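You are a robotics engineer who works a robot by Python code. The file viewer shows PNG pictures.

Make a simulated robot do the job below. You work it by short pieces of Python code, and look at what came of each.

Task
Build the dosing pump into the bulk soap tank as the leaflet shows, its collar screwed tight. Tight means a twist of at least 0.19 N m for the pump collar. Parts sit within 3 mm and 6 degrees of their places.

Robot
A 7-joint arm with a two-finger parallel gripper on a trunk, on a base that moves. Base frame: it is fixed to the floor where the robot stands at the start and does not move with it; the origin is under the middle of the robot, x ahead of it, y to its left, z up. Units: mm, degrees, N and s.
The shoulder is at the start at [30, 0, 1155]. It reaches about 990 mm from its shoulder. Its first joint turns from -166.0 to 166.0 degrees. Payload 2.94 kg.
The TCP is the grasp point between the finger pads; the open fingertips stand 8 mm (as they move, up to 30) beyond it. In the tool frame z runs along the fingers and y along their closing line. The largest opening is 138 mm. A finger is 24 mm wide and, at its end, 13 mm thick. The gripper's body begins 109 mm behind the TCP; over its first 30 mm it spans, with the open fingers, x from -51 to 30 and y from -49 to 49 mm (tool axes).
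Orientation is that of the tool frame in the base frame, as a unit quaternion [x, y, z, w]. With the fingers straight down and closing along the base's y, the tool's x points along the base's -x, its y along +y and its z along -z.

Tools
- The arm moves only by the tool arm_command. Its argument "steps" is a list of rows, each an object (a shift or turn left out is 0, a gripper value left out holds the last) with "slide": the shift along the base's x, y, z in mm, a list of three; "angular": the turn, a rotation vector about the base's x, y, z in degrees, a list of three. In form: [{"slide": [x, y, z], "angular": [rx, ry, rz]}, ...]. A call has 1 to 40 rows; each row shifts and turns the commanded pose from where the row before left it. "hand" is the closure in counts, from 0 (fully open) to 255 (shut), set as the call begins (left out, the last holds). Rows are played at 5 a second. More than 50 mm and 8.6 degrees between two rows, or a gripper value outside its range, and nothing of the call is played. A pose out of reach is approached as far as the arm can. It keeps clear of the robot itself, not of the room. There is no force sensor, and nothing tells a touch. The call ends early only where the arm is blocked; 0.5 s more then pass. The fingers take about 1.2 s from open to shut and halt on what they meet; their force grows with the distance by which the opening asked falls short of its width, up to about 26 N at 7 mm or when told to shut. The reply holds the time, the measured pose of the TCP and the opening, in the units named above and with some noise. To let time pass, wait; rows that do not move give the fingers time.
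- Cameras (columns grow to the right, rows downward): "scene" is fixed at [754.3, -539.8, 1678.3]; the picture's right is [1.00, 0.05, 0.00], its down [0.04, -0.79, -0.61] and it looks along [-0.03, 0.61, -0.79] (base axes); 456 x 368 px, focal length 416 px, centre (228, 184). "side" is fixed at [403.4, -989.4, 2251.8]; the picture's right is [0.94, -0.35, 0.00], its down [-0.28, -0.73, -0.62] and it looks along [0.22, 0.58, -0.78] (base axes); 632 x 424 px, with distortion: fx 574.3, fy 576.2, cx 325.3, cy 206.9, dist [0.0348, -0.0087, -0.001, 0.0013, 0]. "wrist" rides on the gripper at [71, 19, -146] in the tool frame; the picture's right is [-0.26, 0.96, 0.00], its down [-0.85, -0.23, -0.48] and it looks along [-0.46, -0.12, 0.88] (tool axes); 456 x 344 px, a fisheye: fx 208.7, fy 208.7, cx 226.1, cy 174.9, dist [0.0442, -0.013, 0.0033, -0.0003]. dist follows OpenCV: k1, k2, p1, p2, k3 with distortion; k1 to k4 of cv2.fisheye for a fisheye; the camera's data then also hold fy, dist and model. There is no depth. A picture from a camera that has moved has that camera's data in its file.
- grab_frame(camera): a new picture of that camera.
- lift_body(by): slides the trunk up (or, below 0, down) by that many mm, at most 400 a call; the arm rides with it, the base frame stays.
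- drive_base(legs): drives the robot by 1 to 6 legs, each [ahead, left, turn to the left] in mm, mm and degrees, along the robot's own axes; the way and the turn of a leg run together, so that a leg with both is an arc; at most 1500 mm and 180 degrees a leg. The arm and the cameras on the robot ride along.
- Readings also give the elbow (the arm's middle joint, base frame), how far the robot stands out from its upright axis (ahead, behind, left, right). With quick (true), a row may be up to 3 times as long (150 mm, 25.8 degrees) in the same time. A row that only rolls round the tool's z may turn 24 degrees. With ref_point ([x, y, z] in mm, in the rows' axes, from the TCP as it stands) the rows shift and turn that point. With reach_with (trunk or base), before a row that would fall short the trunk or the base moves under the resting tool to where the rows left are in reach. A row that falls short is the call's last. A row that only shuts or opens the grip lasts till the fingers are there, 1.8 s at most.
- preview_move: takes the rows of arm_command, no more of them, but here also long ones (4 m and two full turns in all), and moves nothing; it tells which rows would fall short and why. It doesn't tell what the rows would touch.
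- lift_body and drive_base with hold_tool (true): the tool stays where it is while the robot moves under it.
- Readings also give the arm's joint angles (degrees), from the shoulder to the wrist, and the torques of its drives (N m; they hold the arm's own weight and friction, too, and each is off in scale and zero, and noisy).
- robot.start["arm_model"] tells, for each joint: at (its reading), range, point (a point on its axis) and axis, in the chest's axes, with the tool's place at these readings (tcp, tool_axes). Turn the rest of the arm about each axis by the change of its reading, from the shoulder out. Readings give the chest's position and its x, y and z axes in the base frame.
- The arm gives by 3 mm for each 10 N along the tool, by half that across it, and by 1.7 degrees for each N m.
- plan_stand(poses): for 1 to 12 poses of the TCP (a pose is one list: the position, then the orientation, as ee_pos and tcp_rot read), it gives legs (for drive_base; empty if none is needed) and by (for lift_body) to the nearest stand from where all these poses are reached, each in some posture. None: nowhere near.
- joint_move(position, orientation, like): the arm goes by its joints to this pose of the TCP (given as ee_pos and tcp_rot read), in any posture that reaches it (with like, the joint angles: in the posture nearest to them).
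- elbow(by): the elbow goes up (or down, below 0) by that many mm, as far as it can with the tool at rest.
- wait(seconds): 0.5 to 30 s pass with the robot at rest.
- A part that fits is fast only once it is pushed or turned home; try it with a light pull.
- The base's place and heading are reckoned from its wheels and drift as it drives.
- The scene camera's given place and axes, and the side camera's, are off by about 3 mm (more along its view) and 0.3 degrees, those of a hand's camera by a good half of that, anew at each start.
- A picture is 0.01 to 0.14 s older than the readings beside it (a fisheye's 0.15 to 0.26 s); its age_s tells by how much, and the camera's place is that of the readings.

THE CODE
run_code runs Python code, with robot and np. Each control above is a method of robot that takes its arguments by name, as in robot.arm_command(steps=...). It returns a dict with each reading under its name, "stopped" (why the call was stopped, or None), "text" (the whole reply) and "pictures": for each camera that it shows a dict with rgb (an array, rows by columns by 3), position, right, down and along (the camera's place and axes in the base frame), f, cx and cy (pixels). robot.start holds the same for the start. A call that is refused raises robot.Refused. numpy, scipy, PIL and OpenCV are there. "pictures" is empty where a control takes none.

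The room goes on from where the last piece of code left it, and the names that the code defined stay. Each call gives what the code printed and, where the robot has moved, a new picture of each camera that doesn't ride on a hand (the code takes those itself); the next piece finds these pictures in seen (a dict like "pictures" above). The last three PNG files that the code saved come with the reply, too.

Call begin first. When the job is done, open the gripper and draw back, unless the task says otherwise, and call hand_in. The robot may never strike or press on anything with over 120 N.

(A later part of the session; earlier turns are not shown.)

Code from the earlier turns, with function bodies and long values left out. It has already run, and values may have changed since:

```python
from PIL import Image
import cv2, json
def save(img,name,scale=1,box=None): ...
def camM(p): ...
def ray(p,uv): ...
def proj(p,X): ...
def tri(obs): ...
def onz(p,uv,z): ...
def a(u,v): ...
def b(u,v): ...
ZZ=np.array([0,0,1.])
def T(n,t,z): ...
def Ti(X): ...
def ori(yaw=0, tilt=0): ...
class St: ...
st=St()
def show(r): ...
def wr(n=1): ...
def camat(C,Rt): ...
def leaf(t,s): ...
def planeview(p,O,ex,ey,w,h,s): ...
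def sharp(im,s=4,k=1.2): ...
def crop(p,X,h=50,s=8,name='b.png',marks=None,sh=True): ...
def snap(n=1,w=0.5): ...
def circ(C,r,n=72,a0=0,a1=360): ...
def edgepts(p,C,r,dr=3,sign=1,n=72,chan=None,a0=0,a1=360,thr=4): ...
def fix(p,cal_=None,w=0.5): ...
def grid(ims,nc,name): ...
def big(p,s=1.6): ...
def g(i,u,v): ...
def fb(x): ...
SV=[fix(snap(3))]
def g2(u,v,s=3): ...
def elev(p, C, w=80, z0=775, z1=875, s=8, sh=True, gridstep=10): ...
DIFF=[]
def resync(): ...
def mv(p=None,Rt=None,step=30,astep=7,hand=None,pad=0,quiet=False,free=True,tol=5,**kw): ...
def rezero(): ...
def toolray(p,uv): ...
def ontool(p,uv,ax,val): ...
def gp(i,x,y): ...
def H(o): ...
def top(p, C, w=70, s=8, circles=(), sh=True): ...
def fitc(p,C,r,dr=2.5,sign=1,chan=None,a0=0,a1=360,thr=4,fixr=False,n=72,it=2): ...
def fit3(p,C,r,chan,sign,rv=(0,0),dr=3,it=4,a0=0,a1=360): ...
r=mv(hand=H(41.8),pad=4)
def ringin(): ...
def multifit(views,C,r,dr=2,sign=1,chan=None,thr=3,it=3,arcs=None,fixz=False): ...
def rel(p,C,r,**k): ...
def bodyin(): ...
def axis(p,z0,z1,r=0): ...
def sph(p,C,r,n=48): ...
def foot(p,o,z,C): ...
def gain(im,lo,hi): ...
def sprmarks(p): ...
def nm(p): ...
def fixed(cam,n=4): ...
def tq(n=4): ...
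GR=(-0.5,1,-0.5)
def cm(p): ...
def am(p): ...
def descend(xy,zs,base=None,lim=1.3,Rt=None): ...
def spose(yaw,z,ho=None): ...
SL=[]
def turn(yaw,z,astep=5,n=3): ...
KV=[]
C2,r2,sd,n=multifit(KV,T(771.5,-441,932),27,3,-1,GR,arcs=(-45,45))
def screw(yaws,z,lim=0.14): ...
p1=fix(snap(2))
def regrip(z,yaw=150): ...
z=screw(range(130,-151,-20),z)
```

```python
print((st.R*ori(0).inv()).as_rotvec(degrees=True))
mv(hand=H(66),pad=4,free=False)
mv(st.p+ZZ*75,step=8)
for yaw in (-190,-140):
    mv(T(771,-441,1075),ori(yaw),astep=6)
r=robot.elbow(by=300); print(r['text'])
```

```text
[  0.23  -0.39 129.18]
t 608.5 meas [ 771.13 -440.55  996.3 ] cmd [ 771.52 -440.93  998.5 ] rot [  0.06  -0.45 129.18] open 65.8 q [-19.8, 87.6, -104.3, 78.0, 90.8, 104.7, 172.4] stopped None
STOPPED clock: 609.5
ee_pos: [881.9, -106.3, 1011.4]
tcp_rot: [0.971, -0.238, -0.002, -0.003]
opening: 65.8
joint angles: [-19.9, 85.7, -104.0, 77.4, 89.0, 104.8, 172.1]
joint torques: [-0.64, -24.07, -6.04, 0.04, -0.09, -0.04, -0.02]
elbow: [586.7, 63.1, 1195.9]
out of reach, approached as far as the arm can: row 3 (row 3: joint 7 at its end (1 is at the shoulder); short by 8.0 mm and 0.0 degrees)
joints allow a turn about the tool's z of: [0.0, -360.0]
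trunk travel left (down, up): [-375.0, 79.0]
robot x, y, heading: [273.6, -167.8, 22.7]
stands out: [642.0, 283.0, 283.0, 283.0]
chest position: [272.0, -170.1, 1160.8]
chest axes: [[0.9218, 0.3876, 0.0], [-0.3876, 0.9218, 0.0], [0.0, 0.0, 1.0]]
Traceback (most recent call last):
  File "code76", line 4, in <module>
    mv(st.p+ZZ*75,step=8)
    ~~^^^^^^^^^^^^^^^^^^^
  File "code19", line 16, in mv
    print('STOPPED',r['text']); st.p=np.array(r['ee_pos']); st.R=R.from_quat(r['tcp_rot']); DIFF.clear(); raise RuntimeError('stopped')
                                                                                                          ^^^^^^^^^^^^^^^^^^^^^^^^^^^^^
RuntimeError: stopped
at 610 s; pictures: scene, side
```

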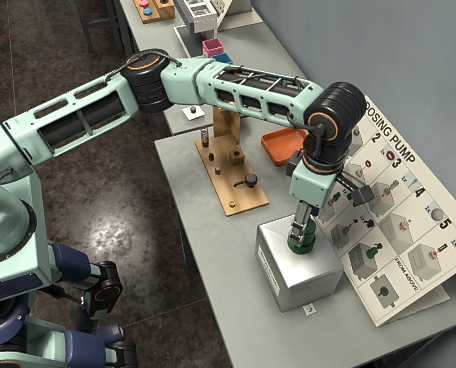

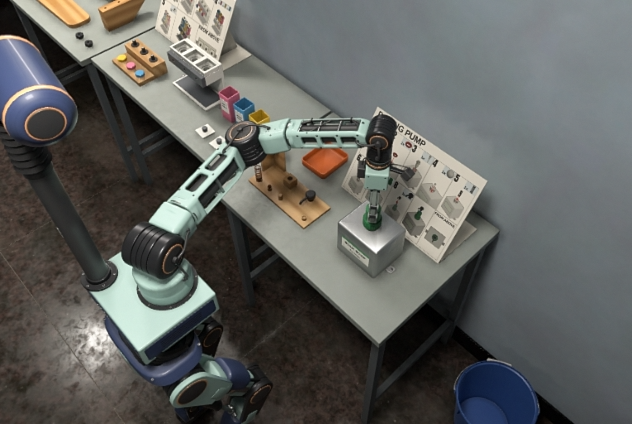

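```python
mv(T(771.3,-441,1012),ori(-190),astep=5)
mv(T(771.3,-441,1075),ori(-150),astep=5,step=8)
mv(T(771.3,-441,1075),ori(-90),astep=6)
r=robot.elbow(by=200); print(r['text'])
```

```text
t 611.7 meas [ 769.93 -441.35 1012.3 ] cmd [ 771.3 -441.  1012. ] rot [  0.1    0.5  170.17] open 65.8 q [-21.3, 79.5, -95.9, 77.8, 80.7, 97.6, 132.1] stopped None
t 613.7 meas [ 768.82 -442.18 1075.1 ] cmd [ 771.3 -441.  1075. ] rot [   0.55   -0.43 -150.08] open 65.8 q [-20.1, 69.1, -92.7, 72.7, 70.8, 98.2, 95.4] stopped None
t 616.0 meas [ 769.14 -442.2  1075.3 ] cmd [ 771.3 -441.  1075. ] rot [  0.47  -0.23 -90.12] open 65.8 q [-19.8, 65.8, -88.1, 72.4, 66.8, 95.4, 36.8] stopped None
clock: 618.0
ee_pos: [881.0, -108.2, 1077.0]
tcp_rot: [0.556, 0.831, 0.003, 0.0]
opening: 65.8
joint angles: [1.3, 38.6, -28.1, 72.2, 18.1, 73.2, 61.0]
joint torques: [-0.13, -22.62, -1.92, -7.18, 0.1, 0.05, -0.1]
elbow: [534.0, -80.3, 1414.1]
out of reach, approached as far as the arm can: row 1
trunk travel left (down, up): [-375.0, 79.0]
robot x, y, heading: [273.6, -167.8, 22.7]
stands out: [641.0, 283.0, 283.0, 283.0]
chest position: [272.6, -170.1, 1154.3]
chest axes: [[0.9218, 0.3876, -0.0001], [-0.3876, 0.9218, -0.0001], [0.0, 0.0001, 1.0]]
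at 618 s; pictures: scene, side
```

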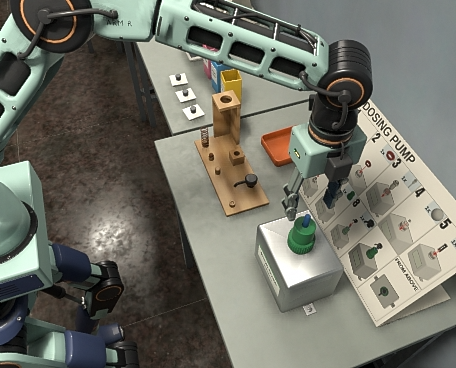

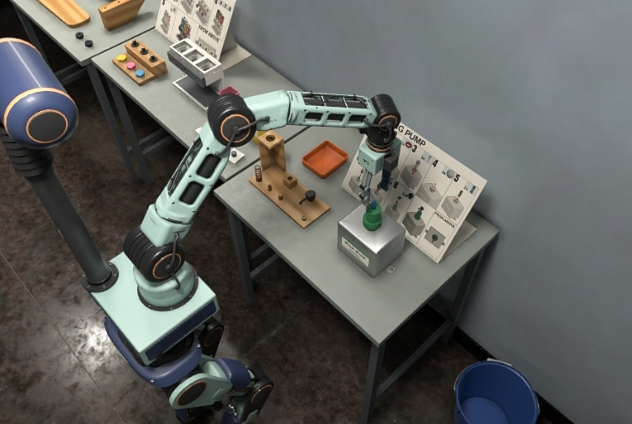

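```python
resync()
KV=[]
for yaw,z in ((-45,1070),(0,1060),(30,1050),(60,1040),(100,1030),(140,1020)):
    mv(T(771.3,-441,z),ori(yaw),astep=8)
rezero()
def regrip(z,yaw0,yaw=140):
    mv(hand=H(60),pad=3,free=False,quiet=True)
    for y in np.linspace(yaw0,yaw,4)[1:]: mv(*spose(y,z),astep=8.5,quiet=True)
    mv(hand=H(37),pad=3,free=False,quiet=True)
    return turn(yaw,z)
AX=T(771.3,-440.9,0)
mv(*spose(140,996.5),step=4,hand=H(60))
p1=fix(snap(2)); crop(p1,p1['tp']-ZZ*20,55,7,'a.png',marks=cm(p1)); print(*tq())
```

```text
t 620.2 meas [ 772.28 -441.68 1069.2 ] cmd [ 771.3 -441.  1070. ] rot [  0.14   0.09 -44.81] open 65.8 q [6.9, 37.8, -18.4, 72.1, 11.9, 72.0, 19.5] stopped None
t 621.8 meas [ 770.55 -441.93 1058.9 ] cmd [ 771.3 -441.  1060. ] rot [0.14 0.09 0.52] open 65.8 q [12.6, 37.4, -8.7, 73.1, 5.6, 70.0, -21.9] stopped None
t 623.0 meas [ 771.2  -440.14 1048.9 ] cmd [ 771.3 -441.  1050. ] rot [-0.09  0.14 30.33] open 65.8 q [16.4, 37.7, -2.3, 73.9, 1.4, 68.6, -49.0] stopped None
t 624.2 meas [ 772.17 -440.66 1039.6 ] cmd [ 771.3 -441.  1040. ] rot [ 0.05  0.24 60.39] open 65.8 q [20.4, 38.2, 4.1, 74.6, -3.0, 67.4, -76.4] stopped None
t 625.6 meas [ 771.2 -442.2 1027.3] cmd [ 771.3 -441.  1030. ] rot [  0.13  -0.03 100.48] open 65.8 q [25.9, 39.4, 12.9, 75.4, -8.9, 66.3, -112.7] stopped None
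t 627.0 meas [ 770.86 -441.19 1019.7 ] cmd [ 771.3 -441.  1020. ] rot [  0.06   0.29 140.52] open 65.8 q [31.0, 40.9, 21.4, 76.3, -15.4, 65.7, -148.5] stopped None
rezero 6 [ 0.08 -0.3  -1.07] [-0.    0.11  0.4 ] sd [0.6  0.76 0.79 0.14 0.05 0.12]
t 628.6 meas [ 771.72 -441.23  996.4 ] cmd [ 771.3 -440.9  996.5] rot [  0.32   0.09 139.95] open 60.0 q [30.7, 42.4, 20.9, 77.5, -15.9, 63.1, -147.5] stopped None
a.png origin 170 103 scale 7
[  0.01 -24.17   1.48  -7.08  -0.09  -0.04  -0.05] [0.28 0.11] [ 771.61 -440.97  996.7 ]
at 631 s; pictures: scene, side, a.png
```

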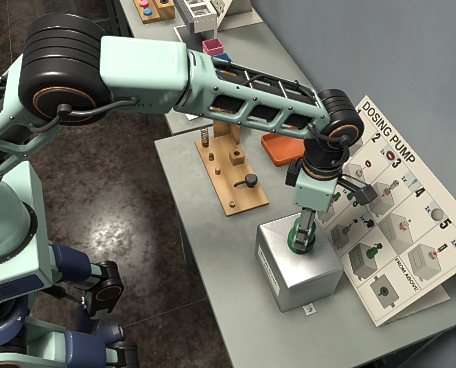

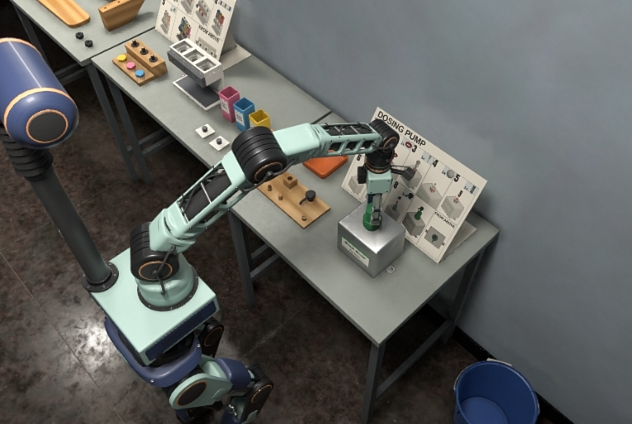

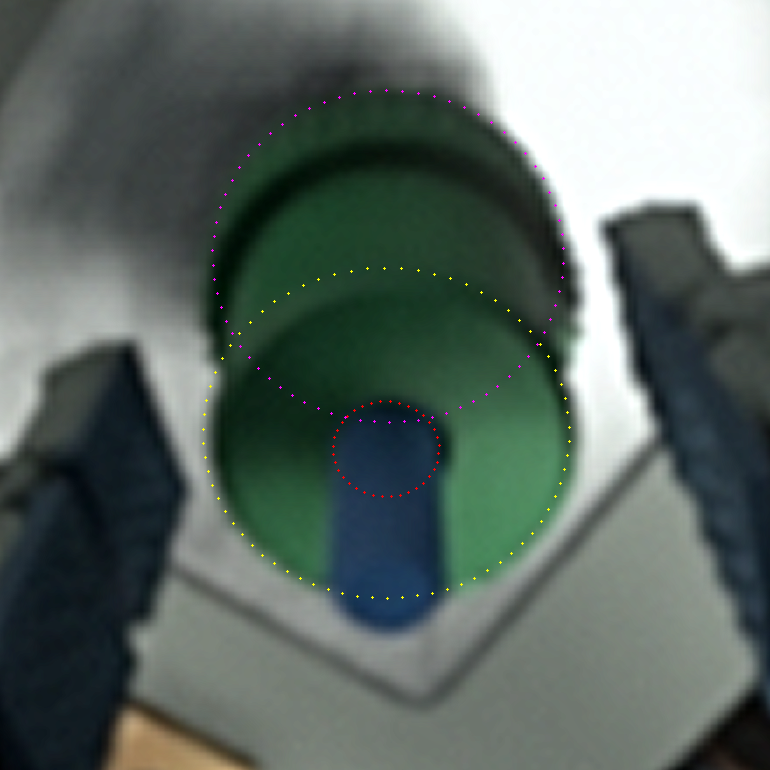

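```python
mv(hand=H(37),pad=3,free=False,quiet=True)
z=996.5
turn(140,z)
z=screw(range(125,-141,-15),z)
p1=fix(snap(2)); crop(p1,p1['tp']-ZZ*20,55,7,'a.png',marks=cm(p1));
```

```text
yaw  140.0 z  996.5 [ 770.89 -441.64  997.1 ] lag -0.05 tq [ -1.75 -24.25   2.52  -7.41   0.94  -0.47  -0.06] q7 -147.5 open 42.3
yaw  125.0 z  996.0 [ 770.93 -441.55  997.  ] lag  0.15 tq [ -1.75 -24.09   2.47  -7.05   0.92  -0.29  -0.01] q7 -134.2 open 42.3
yaw  110.0 z  995.5 [ 770.84 -441.51  996.8 ] lag -0.09 tq [ -1.48 -22.75   1.8   -6.5    0.8   -0.24   0.04] q7 -120.5 open 42.3
yaw   95.0 z  995.5 [ 770.88 -441.42  996.7 ] lag -0.06 tq [ -1.57 -24.01   1.7   -7.33   0.79  -0.15   0.03] q7 -106.9 open 42.3
yaw   80.0 z  995.1 [ 771.07 -440.2   997.  ] lag -0.05 tq [ -0.17 -24.27   0.81  -7.46   0.12   0.    -0.04] q7 -93.5 open 42.3
yaw   65.0 z  994.5 [ 771.29 -440.18  996.8 ] lag -0.23 tq [ -0.09 -22.63   0.33  -6.38  -0.03   0.11  -0.06] q7 -79.9 open 42.3
yaw   50.0 z  994.6 [ 771.47 -440.26  996.7 ] lag -0.21 tq [ -0.23 -22.3    0.17  -6.3    0.01   0.23   0.04] q7 -66.5 open 42.3
yaw   35.0 z  994.9 [ 772.67 -440.    996.2 ] lag -0.06 tq [  0.2  -22.04  -0.22  -5.54  -0.06   1.04  -0.01] q7 -53.3 open 42.3
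yaw   20.0 z  995.2 [ 772.77 -440.26  996.  ] lag -0.09 tq [  0.56 -23.31  -0.35  -5.88  -0.19   1.11   0.04] q7 -39.9 open 42.3
yaw    5.0 z  995.0 [ 772.83 -440.39  995.9 ] lag -0.26 tq [ -0.85 -21.84   0.17  -5.58   0.36   1.21   0.03] q7 -27.0 open 42.3
yaw  -10.0 z  995.4 [ 772.75 -440.58  995.8 ] lag -0.17 tq [ -0.3  -23.34  -0.74  -5.59  -0.04   1.19   0.01] q7 -13.8 open 42.3
yaw  -25.0 z  995.3 [ 771.86 -441.4   995.3 ] lag -0.32 tq [ -0.05 -23.38  -1.02  -5.79  -0.07   1.12   0.04] q7 -0.2 open 42.3
yaw  -40.0 z  995.1 [ 771.73 -441.45  995.2 ] lag -0.05 tq [ -0.51 -23.58  -1.02  -5.9    0.17   1.1    0.01] q7 13.3 open 42.3
yaw  -55.0 z  994.8 [ 771.56 -441.6   995.1 ] lag -0.32 tq [ -1.17 -22.48  -0.53  -6.2    0.58   0.28   0.  ] q7 26.8 open 42.3
yaw  -70.0 z  994.9 [ 771.43 -441.65  994.9 ] lag -0.34 tq [ -1.61 -23.23  -0.53  -5.79   0.63   1.37   0.03] q7 40.2 open 42.3
yaw  -85.0 z  994.8 [ 772.86 -440.84  994.2 ] lag  0.04 tq [ -1.36 -24.84  -1.08  -6.39   0.42   1.4    0.03] q7 53.5 open 42.3
yaw -100.0 z  994.0 [ 772.82 -440.93  994.  ] lag -0.30 tq [ -1.55 -23.87  -1.17  -6.84   0.76   0.35   0.02] q7 67.1 open 42.3
yaw -115.0 z  993.6 [ 772.63 -440.85  993.9 ] lag -0.23 tq [ -2.84 -22.38  -0.83  -6.45   1.47   0.66   0.04] q7 80.6 open 41.7
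yaw -130.0 z  993.8 [ 772.62 -440.63  993.8 ] lag -0.37 tq [ -2.62 -23.89  -1.18  -6.88   1.21   0.75   0.02] q7 94.3 open 41.7
a.png origin 170 103 scale 7
at 670 s; pictures: scene, side, a.png
```

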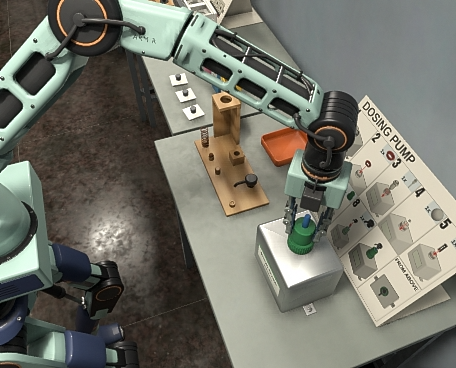

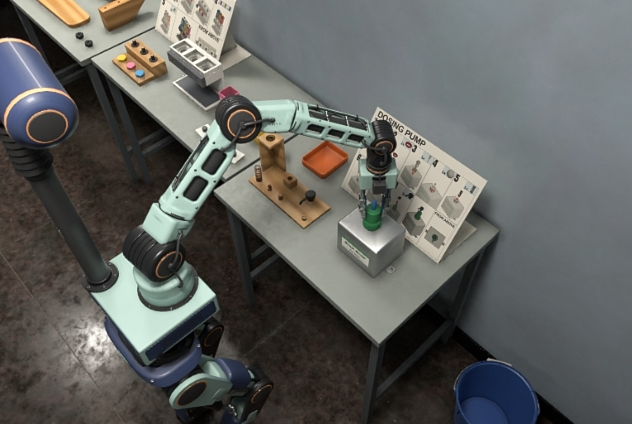

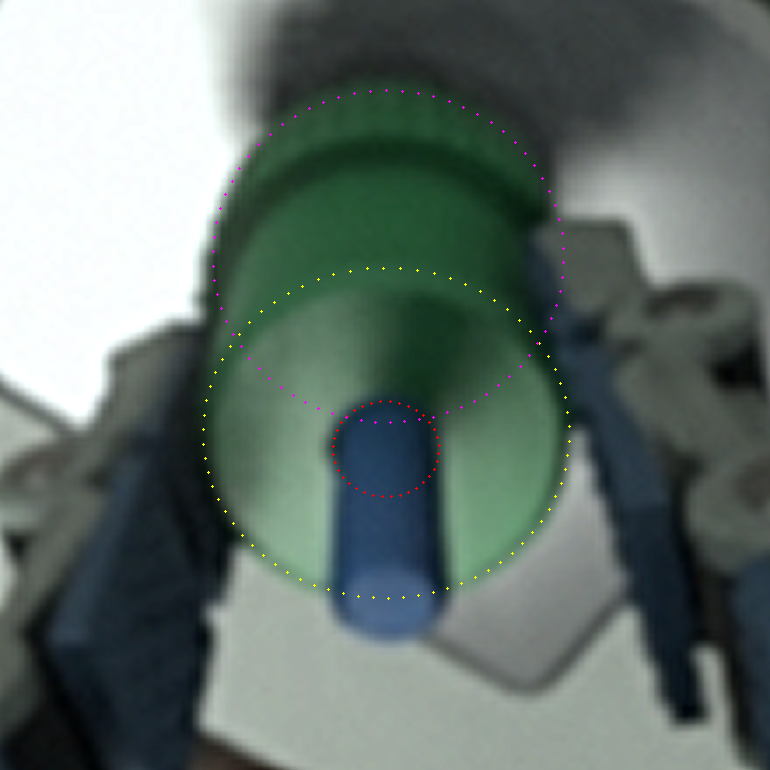

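```python
AX=T(771.6,-440.5,0)
z=994.
regrip(z,-130)
z=screw(range(128,-141,-12),z)
p1=fix(snap(2)); crop(p1,p1['tp']-ZZ*20,55,7,'a.png',marks=cm(p1));
```

```text
yaw  140.0 z  994.0 [ 771.76 -441.9   995.  ] lag -0.05 tq [ -1.75 -23.95   2.4   -7.08   0.75  -0.3   -0.02] q7 -147.7 open 42.5
yaw  128.0 z  993.6 [ 771.72 -441.99  994.9 ] lag -0.09 tq [ -0.17 -22.34   1.27  -6.23   0.12   0.04   0.  ] q7 -137.1 open 42.5
yaw  116.0 z  993.9 [ 771.76 -441.9   994.8 ] lag  0.09 tq [ -0.06 -24.18   1.2   -7.18  -0.06   0.07  -0.04] q7 -126.3 open 42.5
yaw  104.0 z  993.4 [ 771.85 -441.94  994.7 ] lag -0.44 tq [ -1.37 -23.01   1.56  -7.44   0.54  -0.97   0.05] q7 -115.3 open 42.6
yaw   92.0 z  993.4 [ 771.85 -441.94  994.6 ] lag -0.30 tq [ -0.39 -22.55   0.92  -6.47   0.07   0.03  -0.01] q7 -104.6 open 42.6
yaw   80.0 z  993.5 [ 771.85 -441.94  994.5 ] lag -0.05 tq [ -0.51 -24.25   1.02  -7.25   0.22  -0.04   0.03] q7 -94.0 open 42.6
yaw   68.0 z  993.0 [ 772.33 -441.05  993.9 ] lag  0.01 tq [ -0.59 -22.49   0.66  -6.36   0.18   0.06  -0.01] q7 -83.3 open 42.6
yaw   56.0 z  993.2 [ 772.33 -441.05  993.8 ] lag -0.08 tq [ -1.53 -24.51   1.26  -7.38   0.74  -0.04   0.01] q7 -72.5 open 42.6
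yaw   44.0 z  992.6 [ 772.46 -441.    993.7 ] lag -0.31 tq [ -2.09 -23.3    1.25  -6.75   0.95  -0.1    0.03] q7 -61.5 open 42.6
yaw   32.0 z  992.4 [ 772.42 -441.09  993.6 ] lag  0.12 tq [ -0.6  -24.45  -0.01  -7.34   0.2    0.     0.01] q7 -51.1 open 42.6
yaw   20.0 z  991.8 [ 772.42 -441.09  993.5 ] lag -0.13 tq [ -0.66 -21.49  -0.14  -6.06   0.35  -0.01   0.03] q7 -40.1 open 42.6
yaw    8.0 z  992.4 [ 772.52 -441.13  993.4 ] lag -0.06 tq [ -0.35 -22.56  -0.4   -6.38  -0.02   0.16   0.01] q7 -29.5 open 41.7
yaw   -4.0 z  992.6 [ 772.06 -440.94  993.  ] lag -0.50 tq [ -1.09 -23.56  -0.11  -6.03   0.45   1.17   0.01] q7 -18.5 open 41.7
yaw  -16.0 z  992.4 [ 772.02 -441.03  992.9 ] lag  0.08 tq [ -0.17 -24.37  -0.83  -7.    -0.07   0.01  -0.02] q7 -8.1 open 41.7
yaw  -28.0 z  991.8 [ 772.11 -441.07  992.8 ] lag -0.19 tq [ -0.27 -23.41  -1.33  -7.83  -0.03  -1.03   0.04] q7 2.7 open 41.7
yaw  -40.0 z  991.6 [ 772.11 -441.07  992.7 ] lag -0.05 tq [ -0.22 -22.59  -0.8   -6.19   0.04   0.14  -0.03] q7 13.4 open 41.7
yaw  -52.0 z  991.8 [ 772.11 -441.07  992.6 ] lag -0.35 tq [ -1.02 -22.41  -0.55  -6.36   0.43   0.18   0.02] q7 24.4 open 41.7
yaw  -64.0 z  992.0 [ 771.29 -440.18  993.1 ] lag -0.02 tq [ -0.79 -21.99  -0.88  -6.13   0.39   0.13   0.03] q7 34.9 open 41.7
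yaw  -76.0 z  992.4 [ 771.25 -440.27  993.  ] lag -0.29 tq [ -0.07 -24.04  -1.93  -7.14   0.05   0.15  -0.04] q7 45.1 open 41.7
yaw  -88.0 z  992.0 [ 771.25 -440.27  992.9 ] lag -0.15 tq [  0.11 -23.44  -2.19  -6.3   -0.32   1.19   0.04] q7 55.6 open 41.7
yaw -100.0 z  991.8 [ 771.25 -440.27  992.8 ] lag  0.18 tq [ -0.07 -24.1   -2.42  -6.99   0.03  -0.04  -0.01] q7 66.3 open 41.7
yaw -112.0 z  991.3 [ 771.16 -440.23  992.7 ] lag  0.01 tq [ -0.29 -22.32  -2.04  -6.01   0.13   0.04  -0.  ] q7 77.2 open 41.7
yaw -124.0 z  991.6 [ 771.2  -440.14  992.6 ] lag -0.50 tq [ -1.56 -23.17  -1.8   -6.29   0.65   0.57   0.04] q7 88.4 open 41.7
yaw -136.0 z  991.5 [ 771.15 -440.77  991.4 ] lag  0.04 tq [ -2.22 -23.16  -1.85  -6.29   0.76   0.63   0.01] q7 98.8 open 41.7
a.png origin 170 103 scale 7
at 726 s; pictures: scene, side, a.png
```

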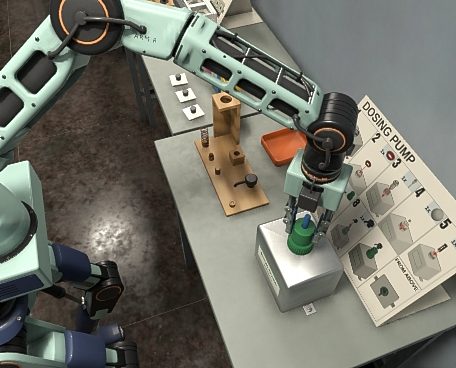

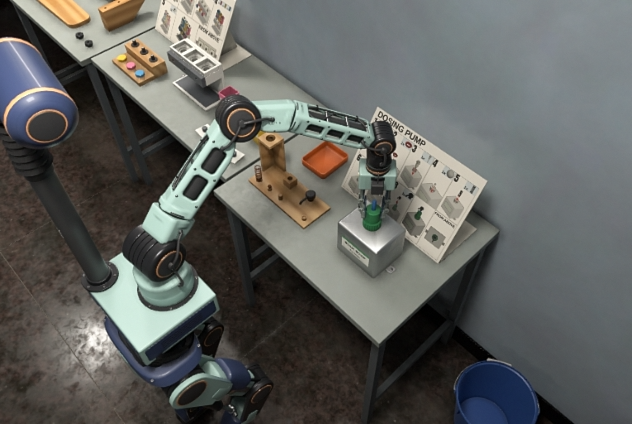

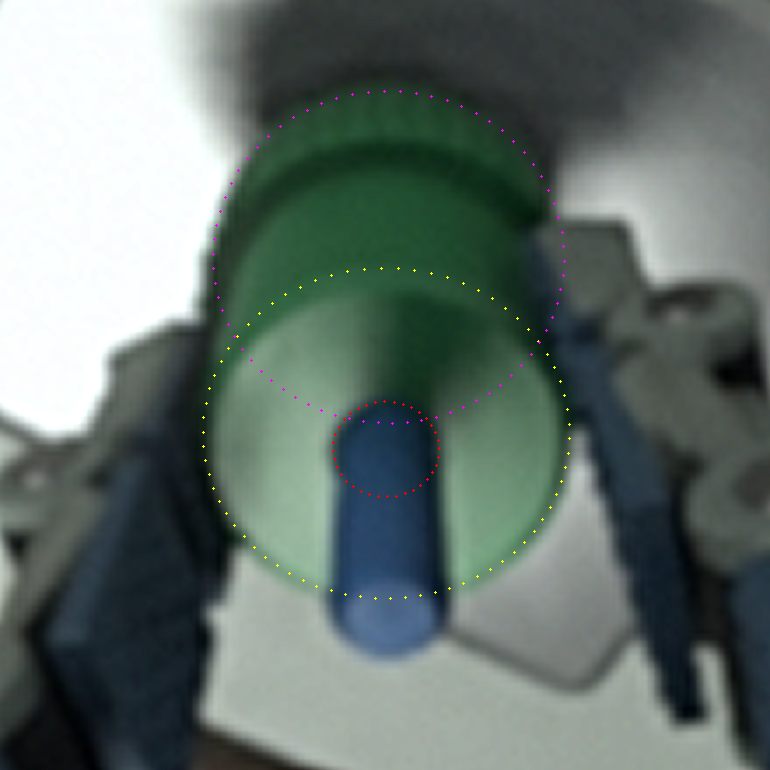

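```python
AX=T(771.4,-440.3,0)
z=991.
regrip(z,-136)
z=screw(range(132,-141,-8),z,lim=0.13)
p1=fix(snap(2)); crop(p1,p1['tp']-ZZ*20,55,7,'a.png',marks=cm(p1));
```

```text
yaw  140.0 z  991.0 [ 771.22 -441.13  991.4 ] lag -0.29 tq [ -1.54 -24.29   2.56  -7.36   0.65  -0.5   -0.04] q7 -146.8 open 42.9
yaw  132.0 z  990.5 [ 771.35 -441.07  991.3 ] lag -0.09 tq [ -2.13 -24.85   2.62  -8.44   0.66  -1.29   0.04] q7 -139.9 open 42.9
yaw  124.0 z  989.8 [ 771.44 -441.11  991.3 ] lag -0.41 tq [ -0.07 -22.77   1.23  -6.3   -0.02  -0.04  -0.  ] q7 -132.5 open 42.9
yaw  116.0 z  989.9 [ 771.52 -440.93  991.2 ] lag -0.27 tq [  0.17 -22.54   1.16  -7.06  -0.01  -0.8    0.02] q7 -125.3 open 42.9
yaw  108.0 z  990.1 [ 771.61 -440.97  991.1 ] lag -0.60 tq [  0.05 -22.34   1.1   -6.48  -0.03  -0.01   0.02] q7 -118.1 open 42.9
yaw  100.0 z  990.4 [ 771.74 -440.91  991.  ] lag -0.44 tq [ -0.03 -24.17   0.77  -7.35  -0.09   0.1   -0.  ] q7 -110.9 open 42.9
yaw   92.0 z  990.0 [ 771.87 -440.86  990.9 ] lag  0.01 tq [  0.29 -22.65   0.67  -6.33  -0.04   0.08   0.11] q7 -104.2 open 42.9
twist rises
a.png origin 170 103 scale 7
at 749 s; pictures: scene, side, a.png
```

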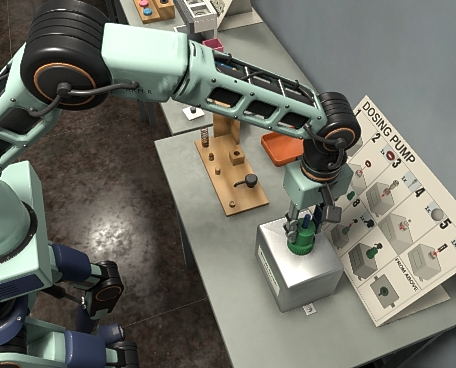

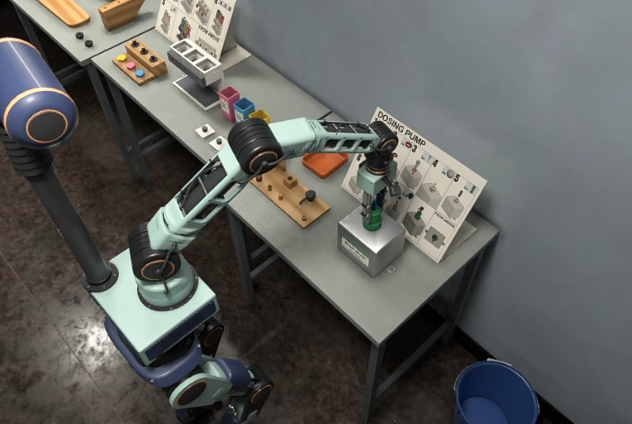

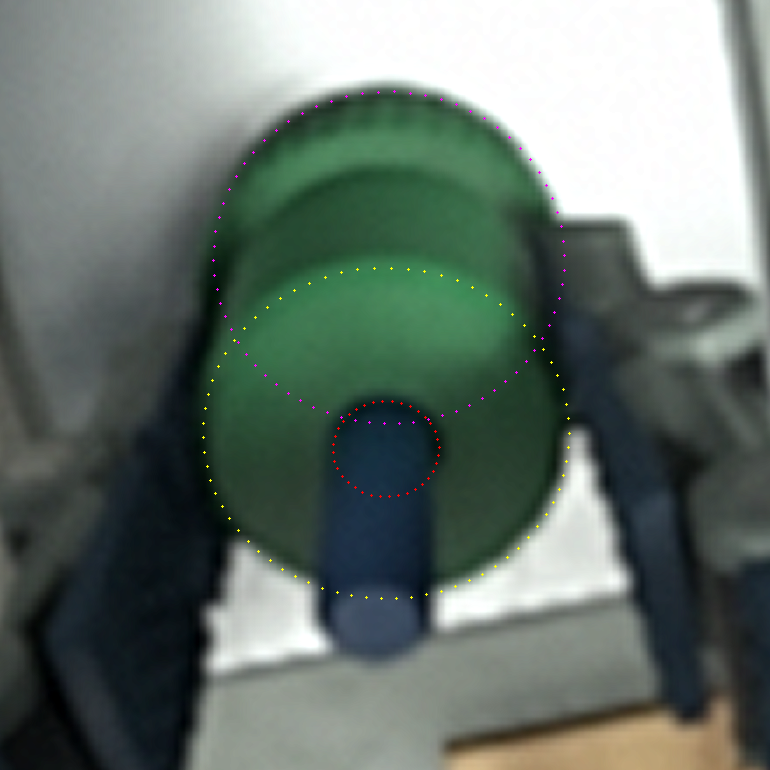

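```python
for yaw in np.arange(90,40,-2.):
    m,e,t=turn(yaw,990.2,astep=1,n=5)
    if t[6]>0.29: break
```

```text
yaw   90.0 z  990.2 [ 772.47 -439.7   991.4 ] lag -0.21 tq [ -0.19 -24.56   0.76  -7.38   0.1   -0.15   0.07] q7 -102.2 open 42.4
yaw   88.0 z  990.2 [ 772.02 -441.03  991.7 ] lag -0.18 tq [ -0.13 -25.44   0.84  -8.29  -0.02  -1.3    0.1 ] q7 -101.2 open 42.4
yaw   86.0 z  990.2 [ 771.96 -440.9   991.7 ] lag -0.16 tq [ -1.41 -23.41   1.44  -6.9    0.8   -0.46   0.17] q7 -99.4 open 42.4
yaw   84.0 z  990.2 [ 772.03 -440.49  991.6 ] lag  0.03 tq [  0.09 -22.41   0.46  -6.41   0.05   0.1    0.19] q7 -97.6 open 42.0
yaw   82.0 z  990.2 [ 770.91 -440.56  991.4 ] lag -0.26 tq [  0.32 -24.31   0.29  -7.3    0.01   0.04   0.23] q7 -95.7 open 42.0
yaw   80.0 z  990.2 [ 770.95 -440.47  991.4 ] lag  0.11 tq [  0.47 -24.44   0.46  -7.23   0.01  -0.06   0.26] q7 -94.2 open 42.0
yaw   78.0 z  990.2 [ 770.9  -440.34  991.3 ] lag  0.07 tq [  0.42 -22.49   0.33  -6.61  -0.     0.13   0.28] q7 -92.3 open 42.0
yaw   76.0 z  990.2 [ 770.94 -440.25  991.3 ] lag  0.12 tq [  1.95 -24.09  -0.54  -6.94  -0.68   0.21   0.32] q7 -90.6 open 42.6
at 775 s; pictures: scene, side
```

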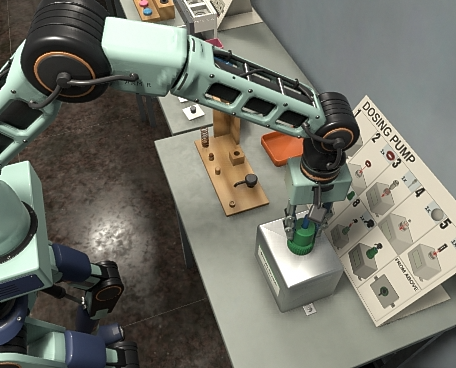

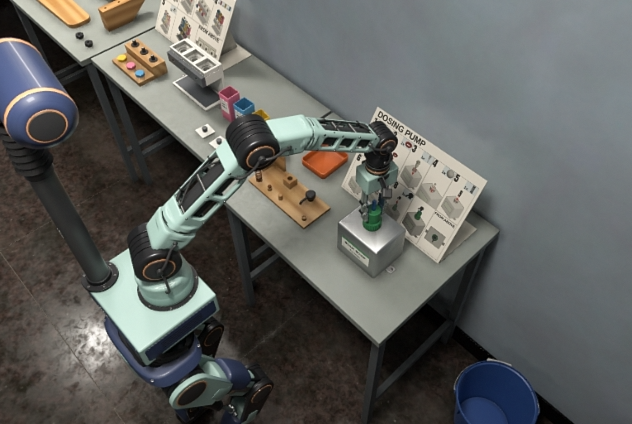

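```python
mv(hand=H(60),pad=3,free=False,quiet=True)
print('free',*tq(6))
mv(*spose(60,990.5),quiet=True); mv(*spose(50,990.5),quiet=True)
print('free',*tq(6))
mv(hand=H(37),pad=3,free=False,quiet=True)
for yaw in (50,49.5,49,48.5,48,47.5,47,46.5,46):
    m,e,t=turn(yaw,990.5,astep=1,n=5)
    if t[6]>0.24: break
mv(hand=H(64),pad=3,free=False,quiet=True)
mv(st.p+ZZ*85,step=8)
```

```text
free [ -0.03 -24.37   0.48  -7.33  -0.07  -0.05  -0.03] [0.25 0.16] [ 770.66 -440.89  991.2 ]
free [ -0.01 -24.44   0.05  -7.43  -0.06  -0.01  -0.04] [0.21 0.14] [ 770.53 -440.95  991.1 ]
yaw   50.0 z  990.5 [ 771.62 -441.19  991.1 ] lag -0.11 tq [  0.07 -24.42   0.11  -7.36  -0.07  -0.01  -0.03] q7 -67.2 open 43.0
yaw   49.5 z  990.5 [ 771.62 -441.19  991.  ] lag  0.45 tq [  0.1  -24.63   0.04  -7.08   0.1   -0.07   0.32] q7 -67.1 open 43.0
t 794.1 meas [ 772.5  -440.15 1076.9 ] cmd [ 771.4 -440.3 1075.5] rot [-0.37 -0.05 49.47] open 64.0 q [18.2, 36.2, 0.8, 72.1, -0.8, 71.4, -66.6] stopped None
at 794 s; pictures: scene, side
```

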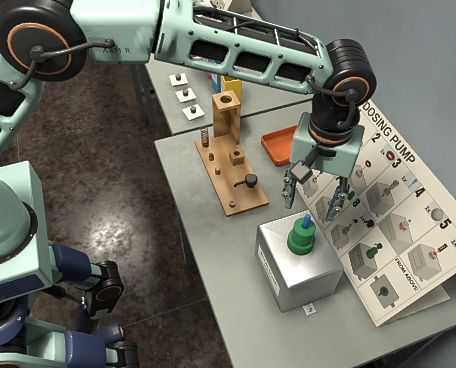

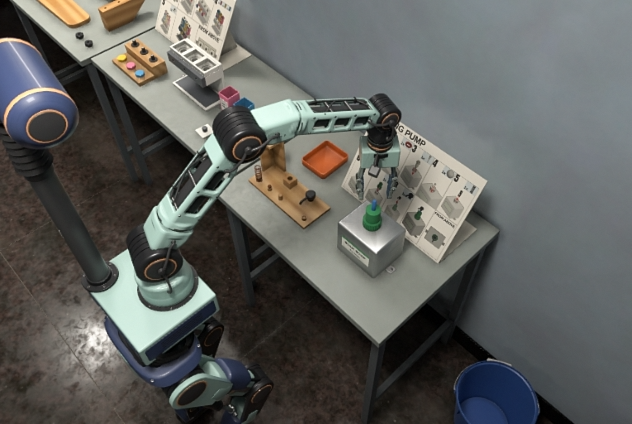

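```python
DIFF.clear()
mv(hand=H(100),quiet=True)
KV=[]
for (n,t,z,yaw) in [(771.3,-441,1068,60),(771.3,-441,1068,0),(771.3,-441,1068,-60),(842,-460,1068,0)]:
    mv(T(n,t,z),ori(yaw),astep=8.5,step=15); KV.append(fix(snap(3)))
STEM=T(771.5,-441,1025)
grid([top(q,STEM,24,14,(5.5,)) for q in KV],4,'a.png')
im=top(KV[3],T(771.5,-441,908),200,5)
for x in (-75,75): cv2.line(im,(500+x*5,0),(500+x*5,1000),(255,255,0),1)
for x in (-57,57): cv2.line(im,(0,500+x*5),(1000,500+x*5),(255,255,0),1)
Image.fromarray(im).save('b.png')
```

```text
t 795.6 meas [ 771.88 -441.62 1067.3 ] cmd [ 771.3 -441.  1068. ] rot [-0.05  0.38 59.66] open 100.2 q [19.6, 36.9, 3.0, 72.1, -2.2, 71.2, -76.2] stopped None
t 798.0 meas [ 771.25 -440.27 1067.8 ] cmd [ 771.3 -441.  1068. ] rot [ 0.05  0.22 -0.65] open 100.2 q [12.3, 37.3, -9.0, 71.9, 5.7, 71.5, -20.7] stopped None
t 800.5 meas [ 771.9  -440.54 1068.2 ] cmd [ 771.3 -441.  1068. ] rot [  0.14   0.09 -60.36] open 100.2 q [5.4, 38.2, -20.9, 72.2, 13.6, 72.1, 34.0] stopped None
t 803.0 meas [ 843.85 -460.59 1067.7 ] cmd [ 842. -460. 1068.] rot [-0.22  0.05 -0.07] open 100.2 q [14.4, 52.8, -8.0, 44.0, 6.1, 83.5, -19.7] stopped None
at 803 s; pictures: scene, side, a.png, b.png
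```

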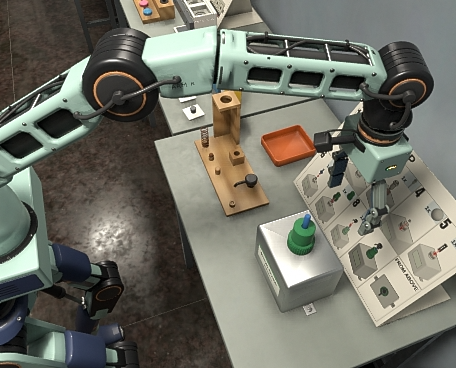

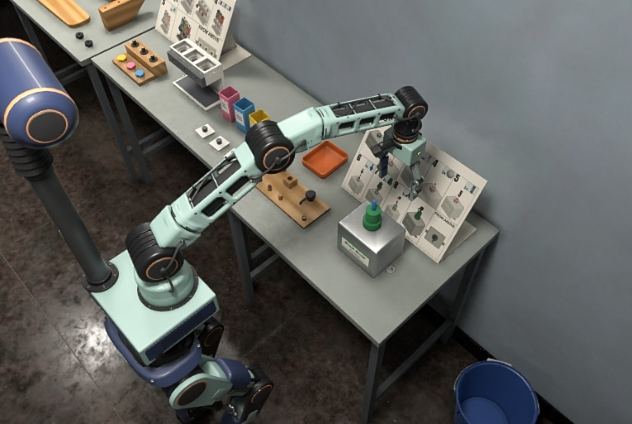

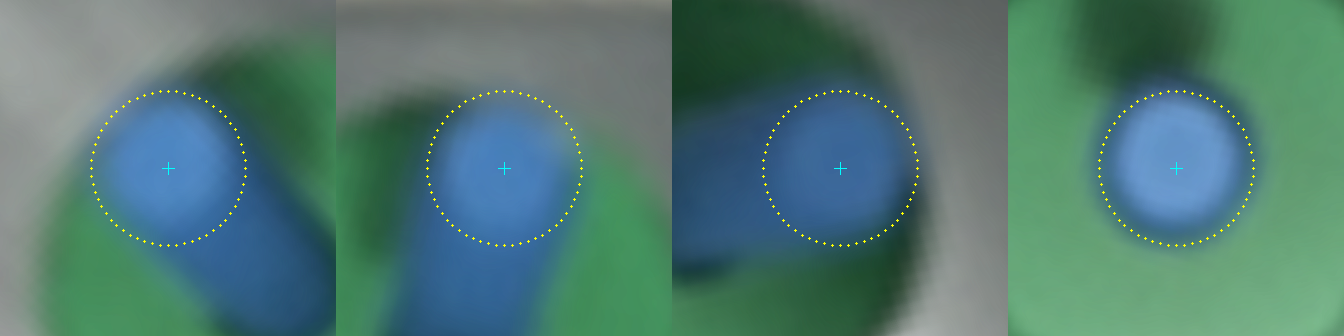

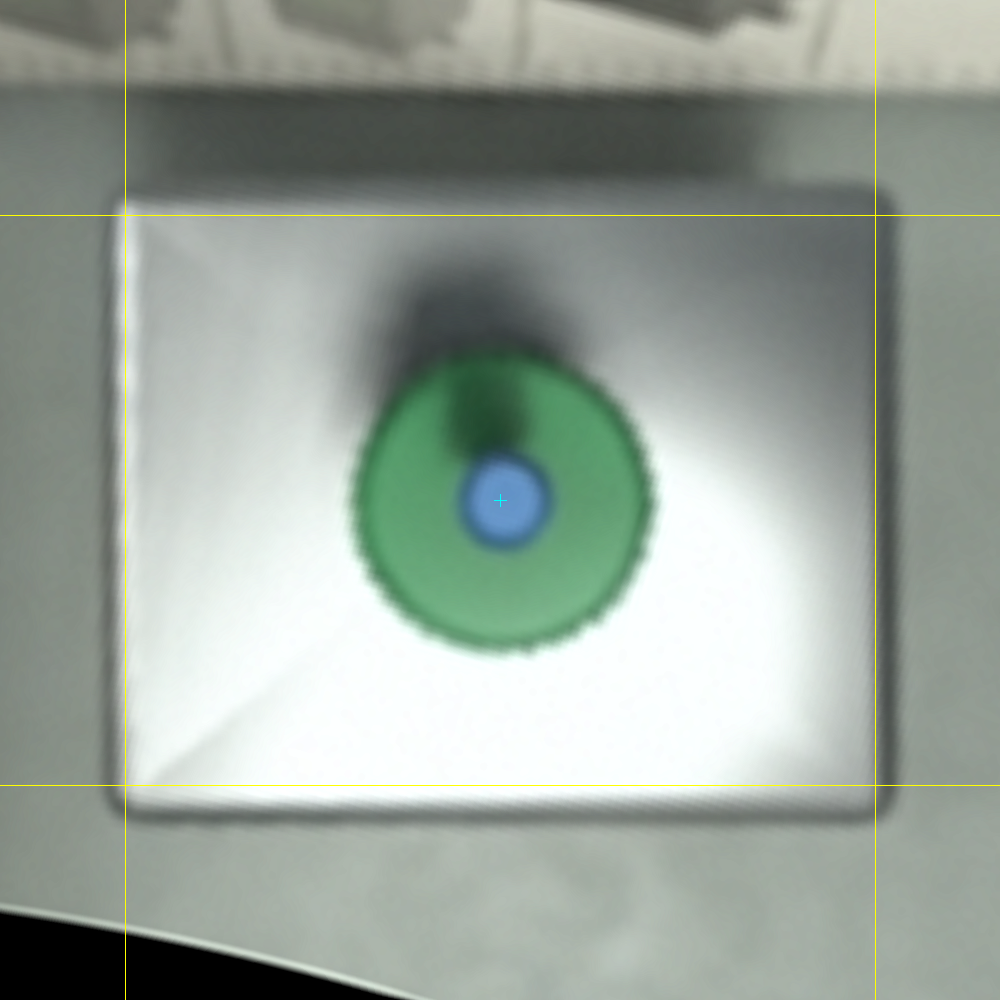

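```python
STEM=T(771.7,-441,1025)
HD=T(777,-172,818)
mv(T(842,-460,1090),hand=H(60))
mv(T(777,-190,1090))
mv(T(777,-172,940))
KV=[]
for (n,t,z,yaw) in [(777,-172,890,0),(777,-172,900,55),(777,-172,900,-55),(815,-191,930,0)]:
    mv(T(n,t,z),ori(yaw),astep=8.5,step=15); KV.append(fix(snap(3)))
C,r_,sd,n=multifit(KV,HD-ZZ*2,16,3,1,None,arcs=(100,260)); print('cap far',Ti(C),r_,sd,n)
ims=[]
for q in KV:
    im=top(q,T(777,-172,812),130,5,(16,)); cv2.line(im,(325,325),(325,650),(255,255,0),1); ims.append(im)
grid(ims,2,'a.png')
grid([elev(q,HD,70,780,835,10) for q in (SV[0],SV[1])],2,'b.png')
```

```text
t 804.2 meas [ 842.16 -459.45 1090.7 ] cmd [ 842. -460. 1090.] rot [-0.34  0.07 -0.43] open 60.1 q [14.5, 52.5, -8.0, 40.8, 6.1, 86.9, -19.3] stopped None
t 806.8 meas [ 777.39 -189.02 1088.1 ] cmd [ 777. -190. 1090.] rot [-0.36 -0.04 -0.43] open 60.1 q [-12.6, 33.0, -7.8, 75.5, 4.1, 71.7, 5.2] stopped None
t 808.5 meas [ 778.52 -169.32  939.5 ] cmd [ 777. -172.  940.] rot [-0.22  0.05 -0.43] open 60.1 q [-13.7, 42.9, -6.3, 84.2, 5.0, 53.3, 6.4] stopped None
t 809.6 meas [ 775.5  -171.85  890.3 ] cmd [ 777. -172.  890.] rot [-0.22  0.05 -0.43] open 60.1 q [-13.2, 47.3, -5.8, 85.4, 5.4, 47.7, 6.0] stopped None
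t 811.8 meas [ 776.67 -171.14  900.4 ] cmd [ 777. -172.  900.] rot [-0.37 -0.05 54.7 ] open 60.1 q [-4.4, 46.3, 7.4, 85.5, -7.6, 48.4, -40.3] stopped None
t 815.4 meas [ 776.85 -172.52  898.2 ] cmd [ 777. -172.  900.] rot [ -0.21   0.16 -55.21] open 60.1 q [-21.5, 48.3, -18.9, 84.8, 18.4, 50.2, 51.8] stopped None
t 817.7 meas [ 815.85 -190.44  929.5 ] cmd [ 815. -191.  930.] rot [ 0.02  0.11 -0.07] open 60.1 q [-10.5, 49.2, -6.5, 74.5, 6.0, 56.7, 3.1] stopped None
cap far [ 776.85 -171.34  816.96] 16.320590826090445 0.48641397795831814 [60, 60, 60, 60]
at 818 s; pictures: scene, side, a.png, b.png
```

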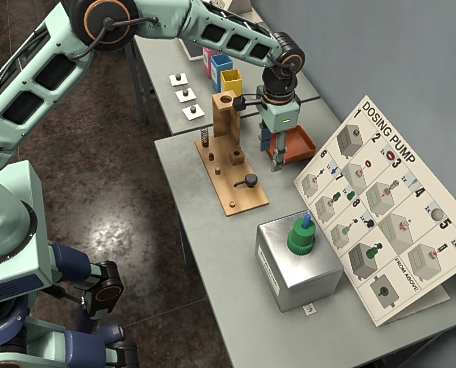

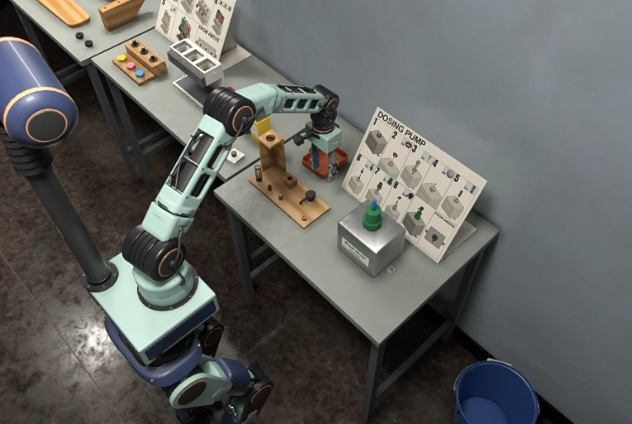

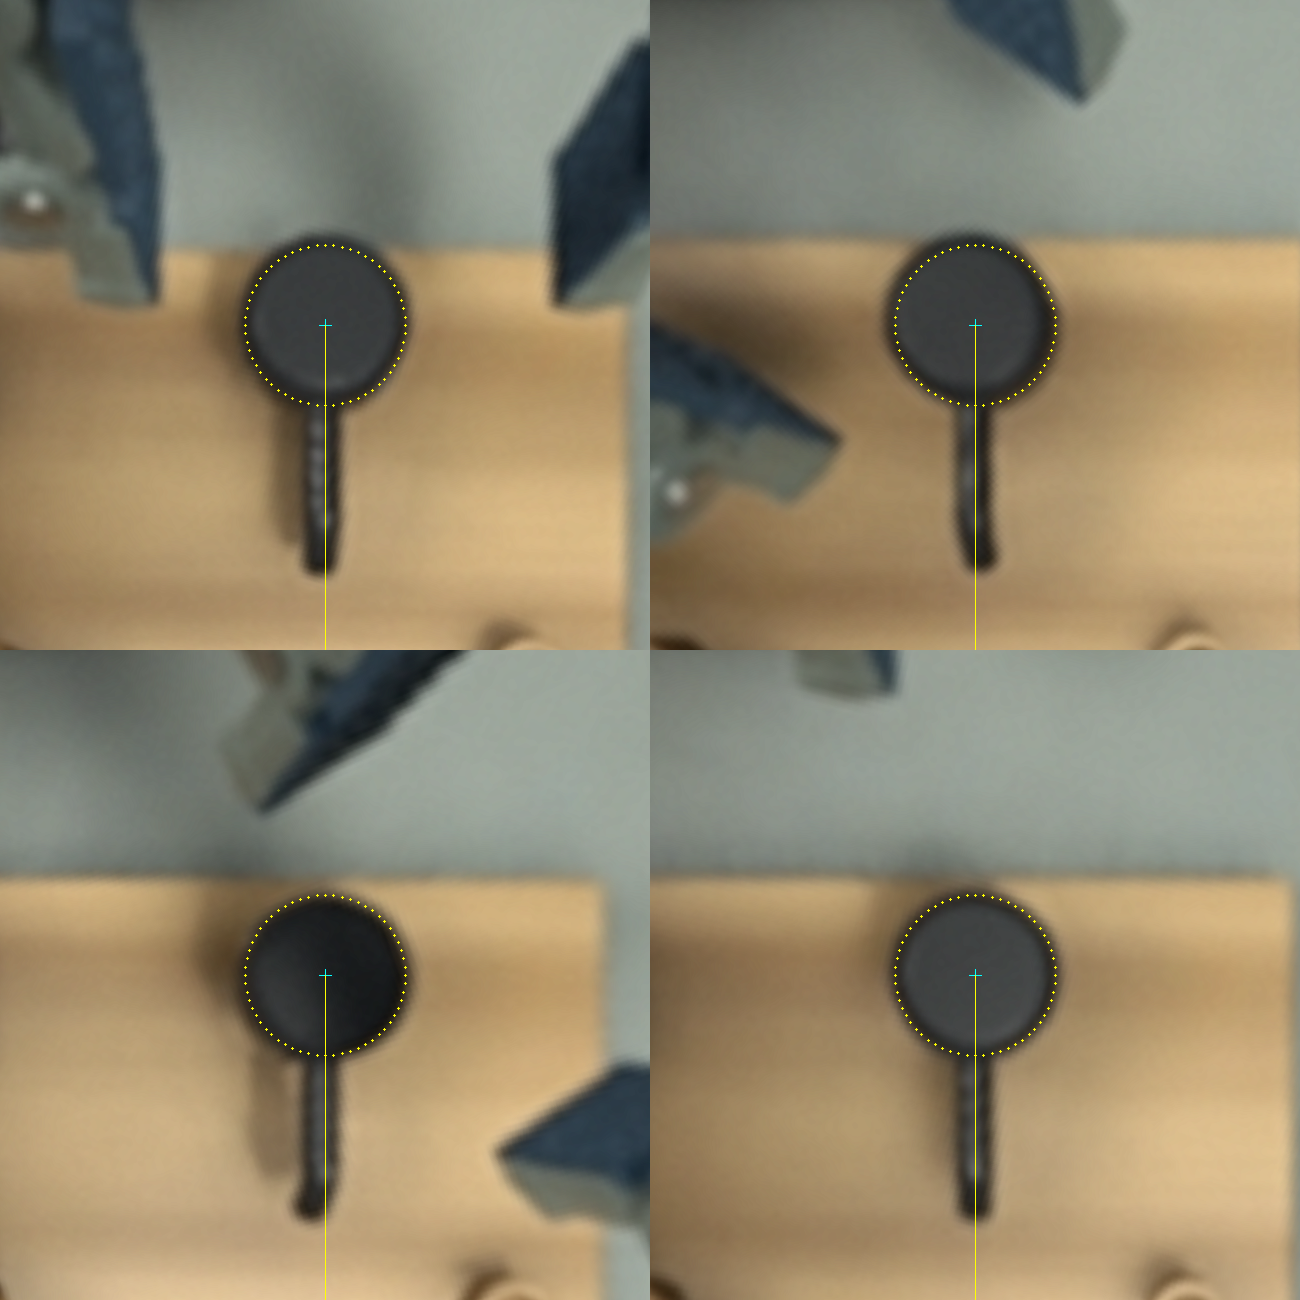

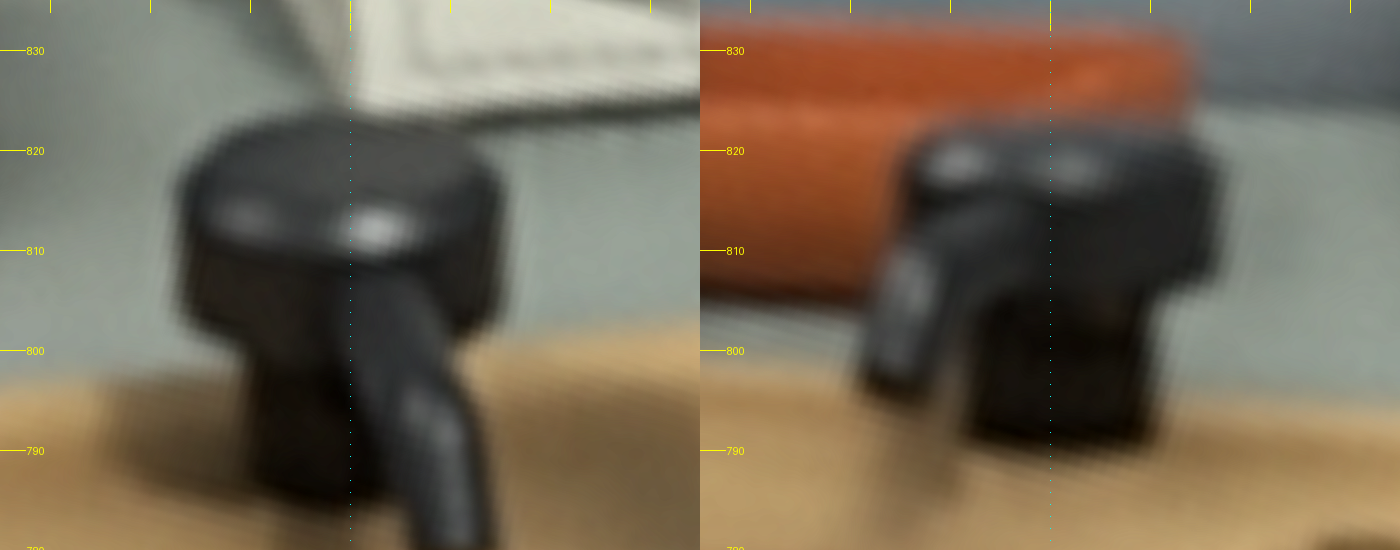

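```python
rezero()
HD=T(776.9,-171.5,816.5)
mv(np.r_[HD[:2],900],ori(0),hand=H(48),step=12)
mv(np.r_[HD[:2],860],step=6)
def headrel(p,C=None): return rel(p,HD if C is None else C,16.3,dr=2.5,a0=-100,a1=70,fixr=True)
p1=fix(snap(2)); d=headrel(p1)
mv(np.r_[(st.p+d)[:2],832],step=4)
p1=fix(snap(2)); d=headrel(p1)
def hm(p): return [(circ(p['tp']-ZZ*15.5,16.3),(255,255,0)),(np.array([p['tp']+p['tR'].apply([x,0,20]) for x in range(16,52,2)]),(255,0,0))]
crop(p1,p1['tp']-ZZ*25,60,7,'a.png',marks=hm(p1));
```

```text
rezero 11 [ 0.36  0.48 -0.39] [-0.16  0.07 -0.34] sd [0.81 0.94 0.8  0.14 0.16 0.16]
t 819.5 meas [ 778.16 -171.45  900.9 ] cmd [ 776.9 -171.5  900. ] rot [ 0.09 -0.13  0.16] open 47.9 q [-13.2, 46.6, -6.1, 85.0, 6.0, 48.5, 4.8] stopped None
t 821.4 meas [ 776.01 -172.71  860.8 ] cmd [ 776.9 -171.5  860. ] rot [0.   0.   0.16] open 47.9 q [-12.8, 50.5, -5.7, 85.3, 6.3, 44.5, 4.5] stopped None
  rel [ -0.42   0.98 -43.95] abs [ 776.28 -171.06  816.5 ] r 16.3 sd 0.14 72 open 47.9
t 823.9 meas [ 775.58 -172.42  832.8 ] cmd [ 776.48 -170.52  832.  ] rot [0.   0.   0.16] open 47.9 q [-12.7, 53.5, -5.3, 84.8, 6.5, 42.0, 4.5] stopped None
  rel [  0.38   0.04 -15.75] abs [ 776.37 -171.41  816.5 ] r 16.3 sd 0.32 70 open 47.9
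a.png origin 165 96 scale 7
at 824 s; pictures: scene, side, a.png
```

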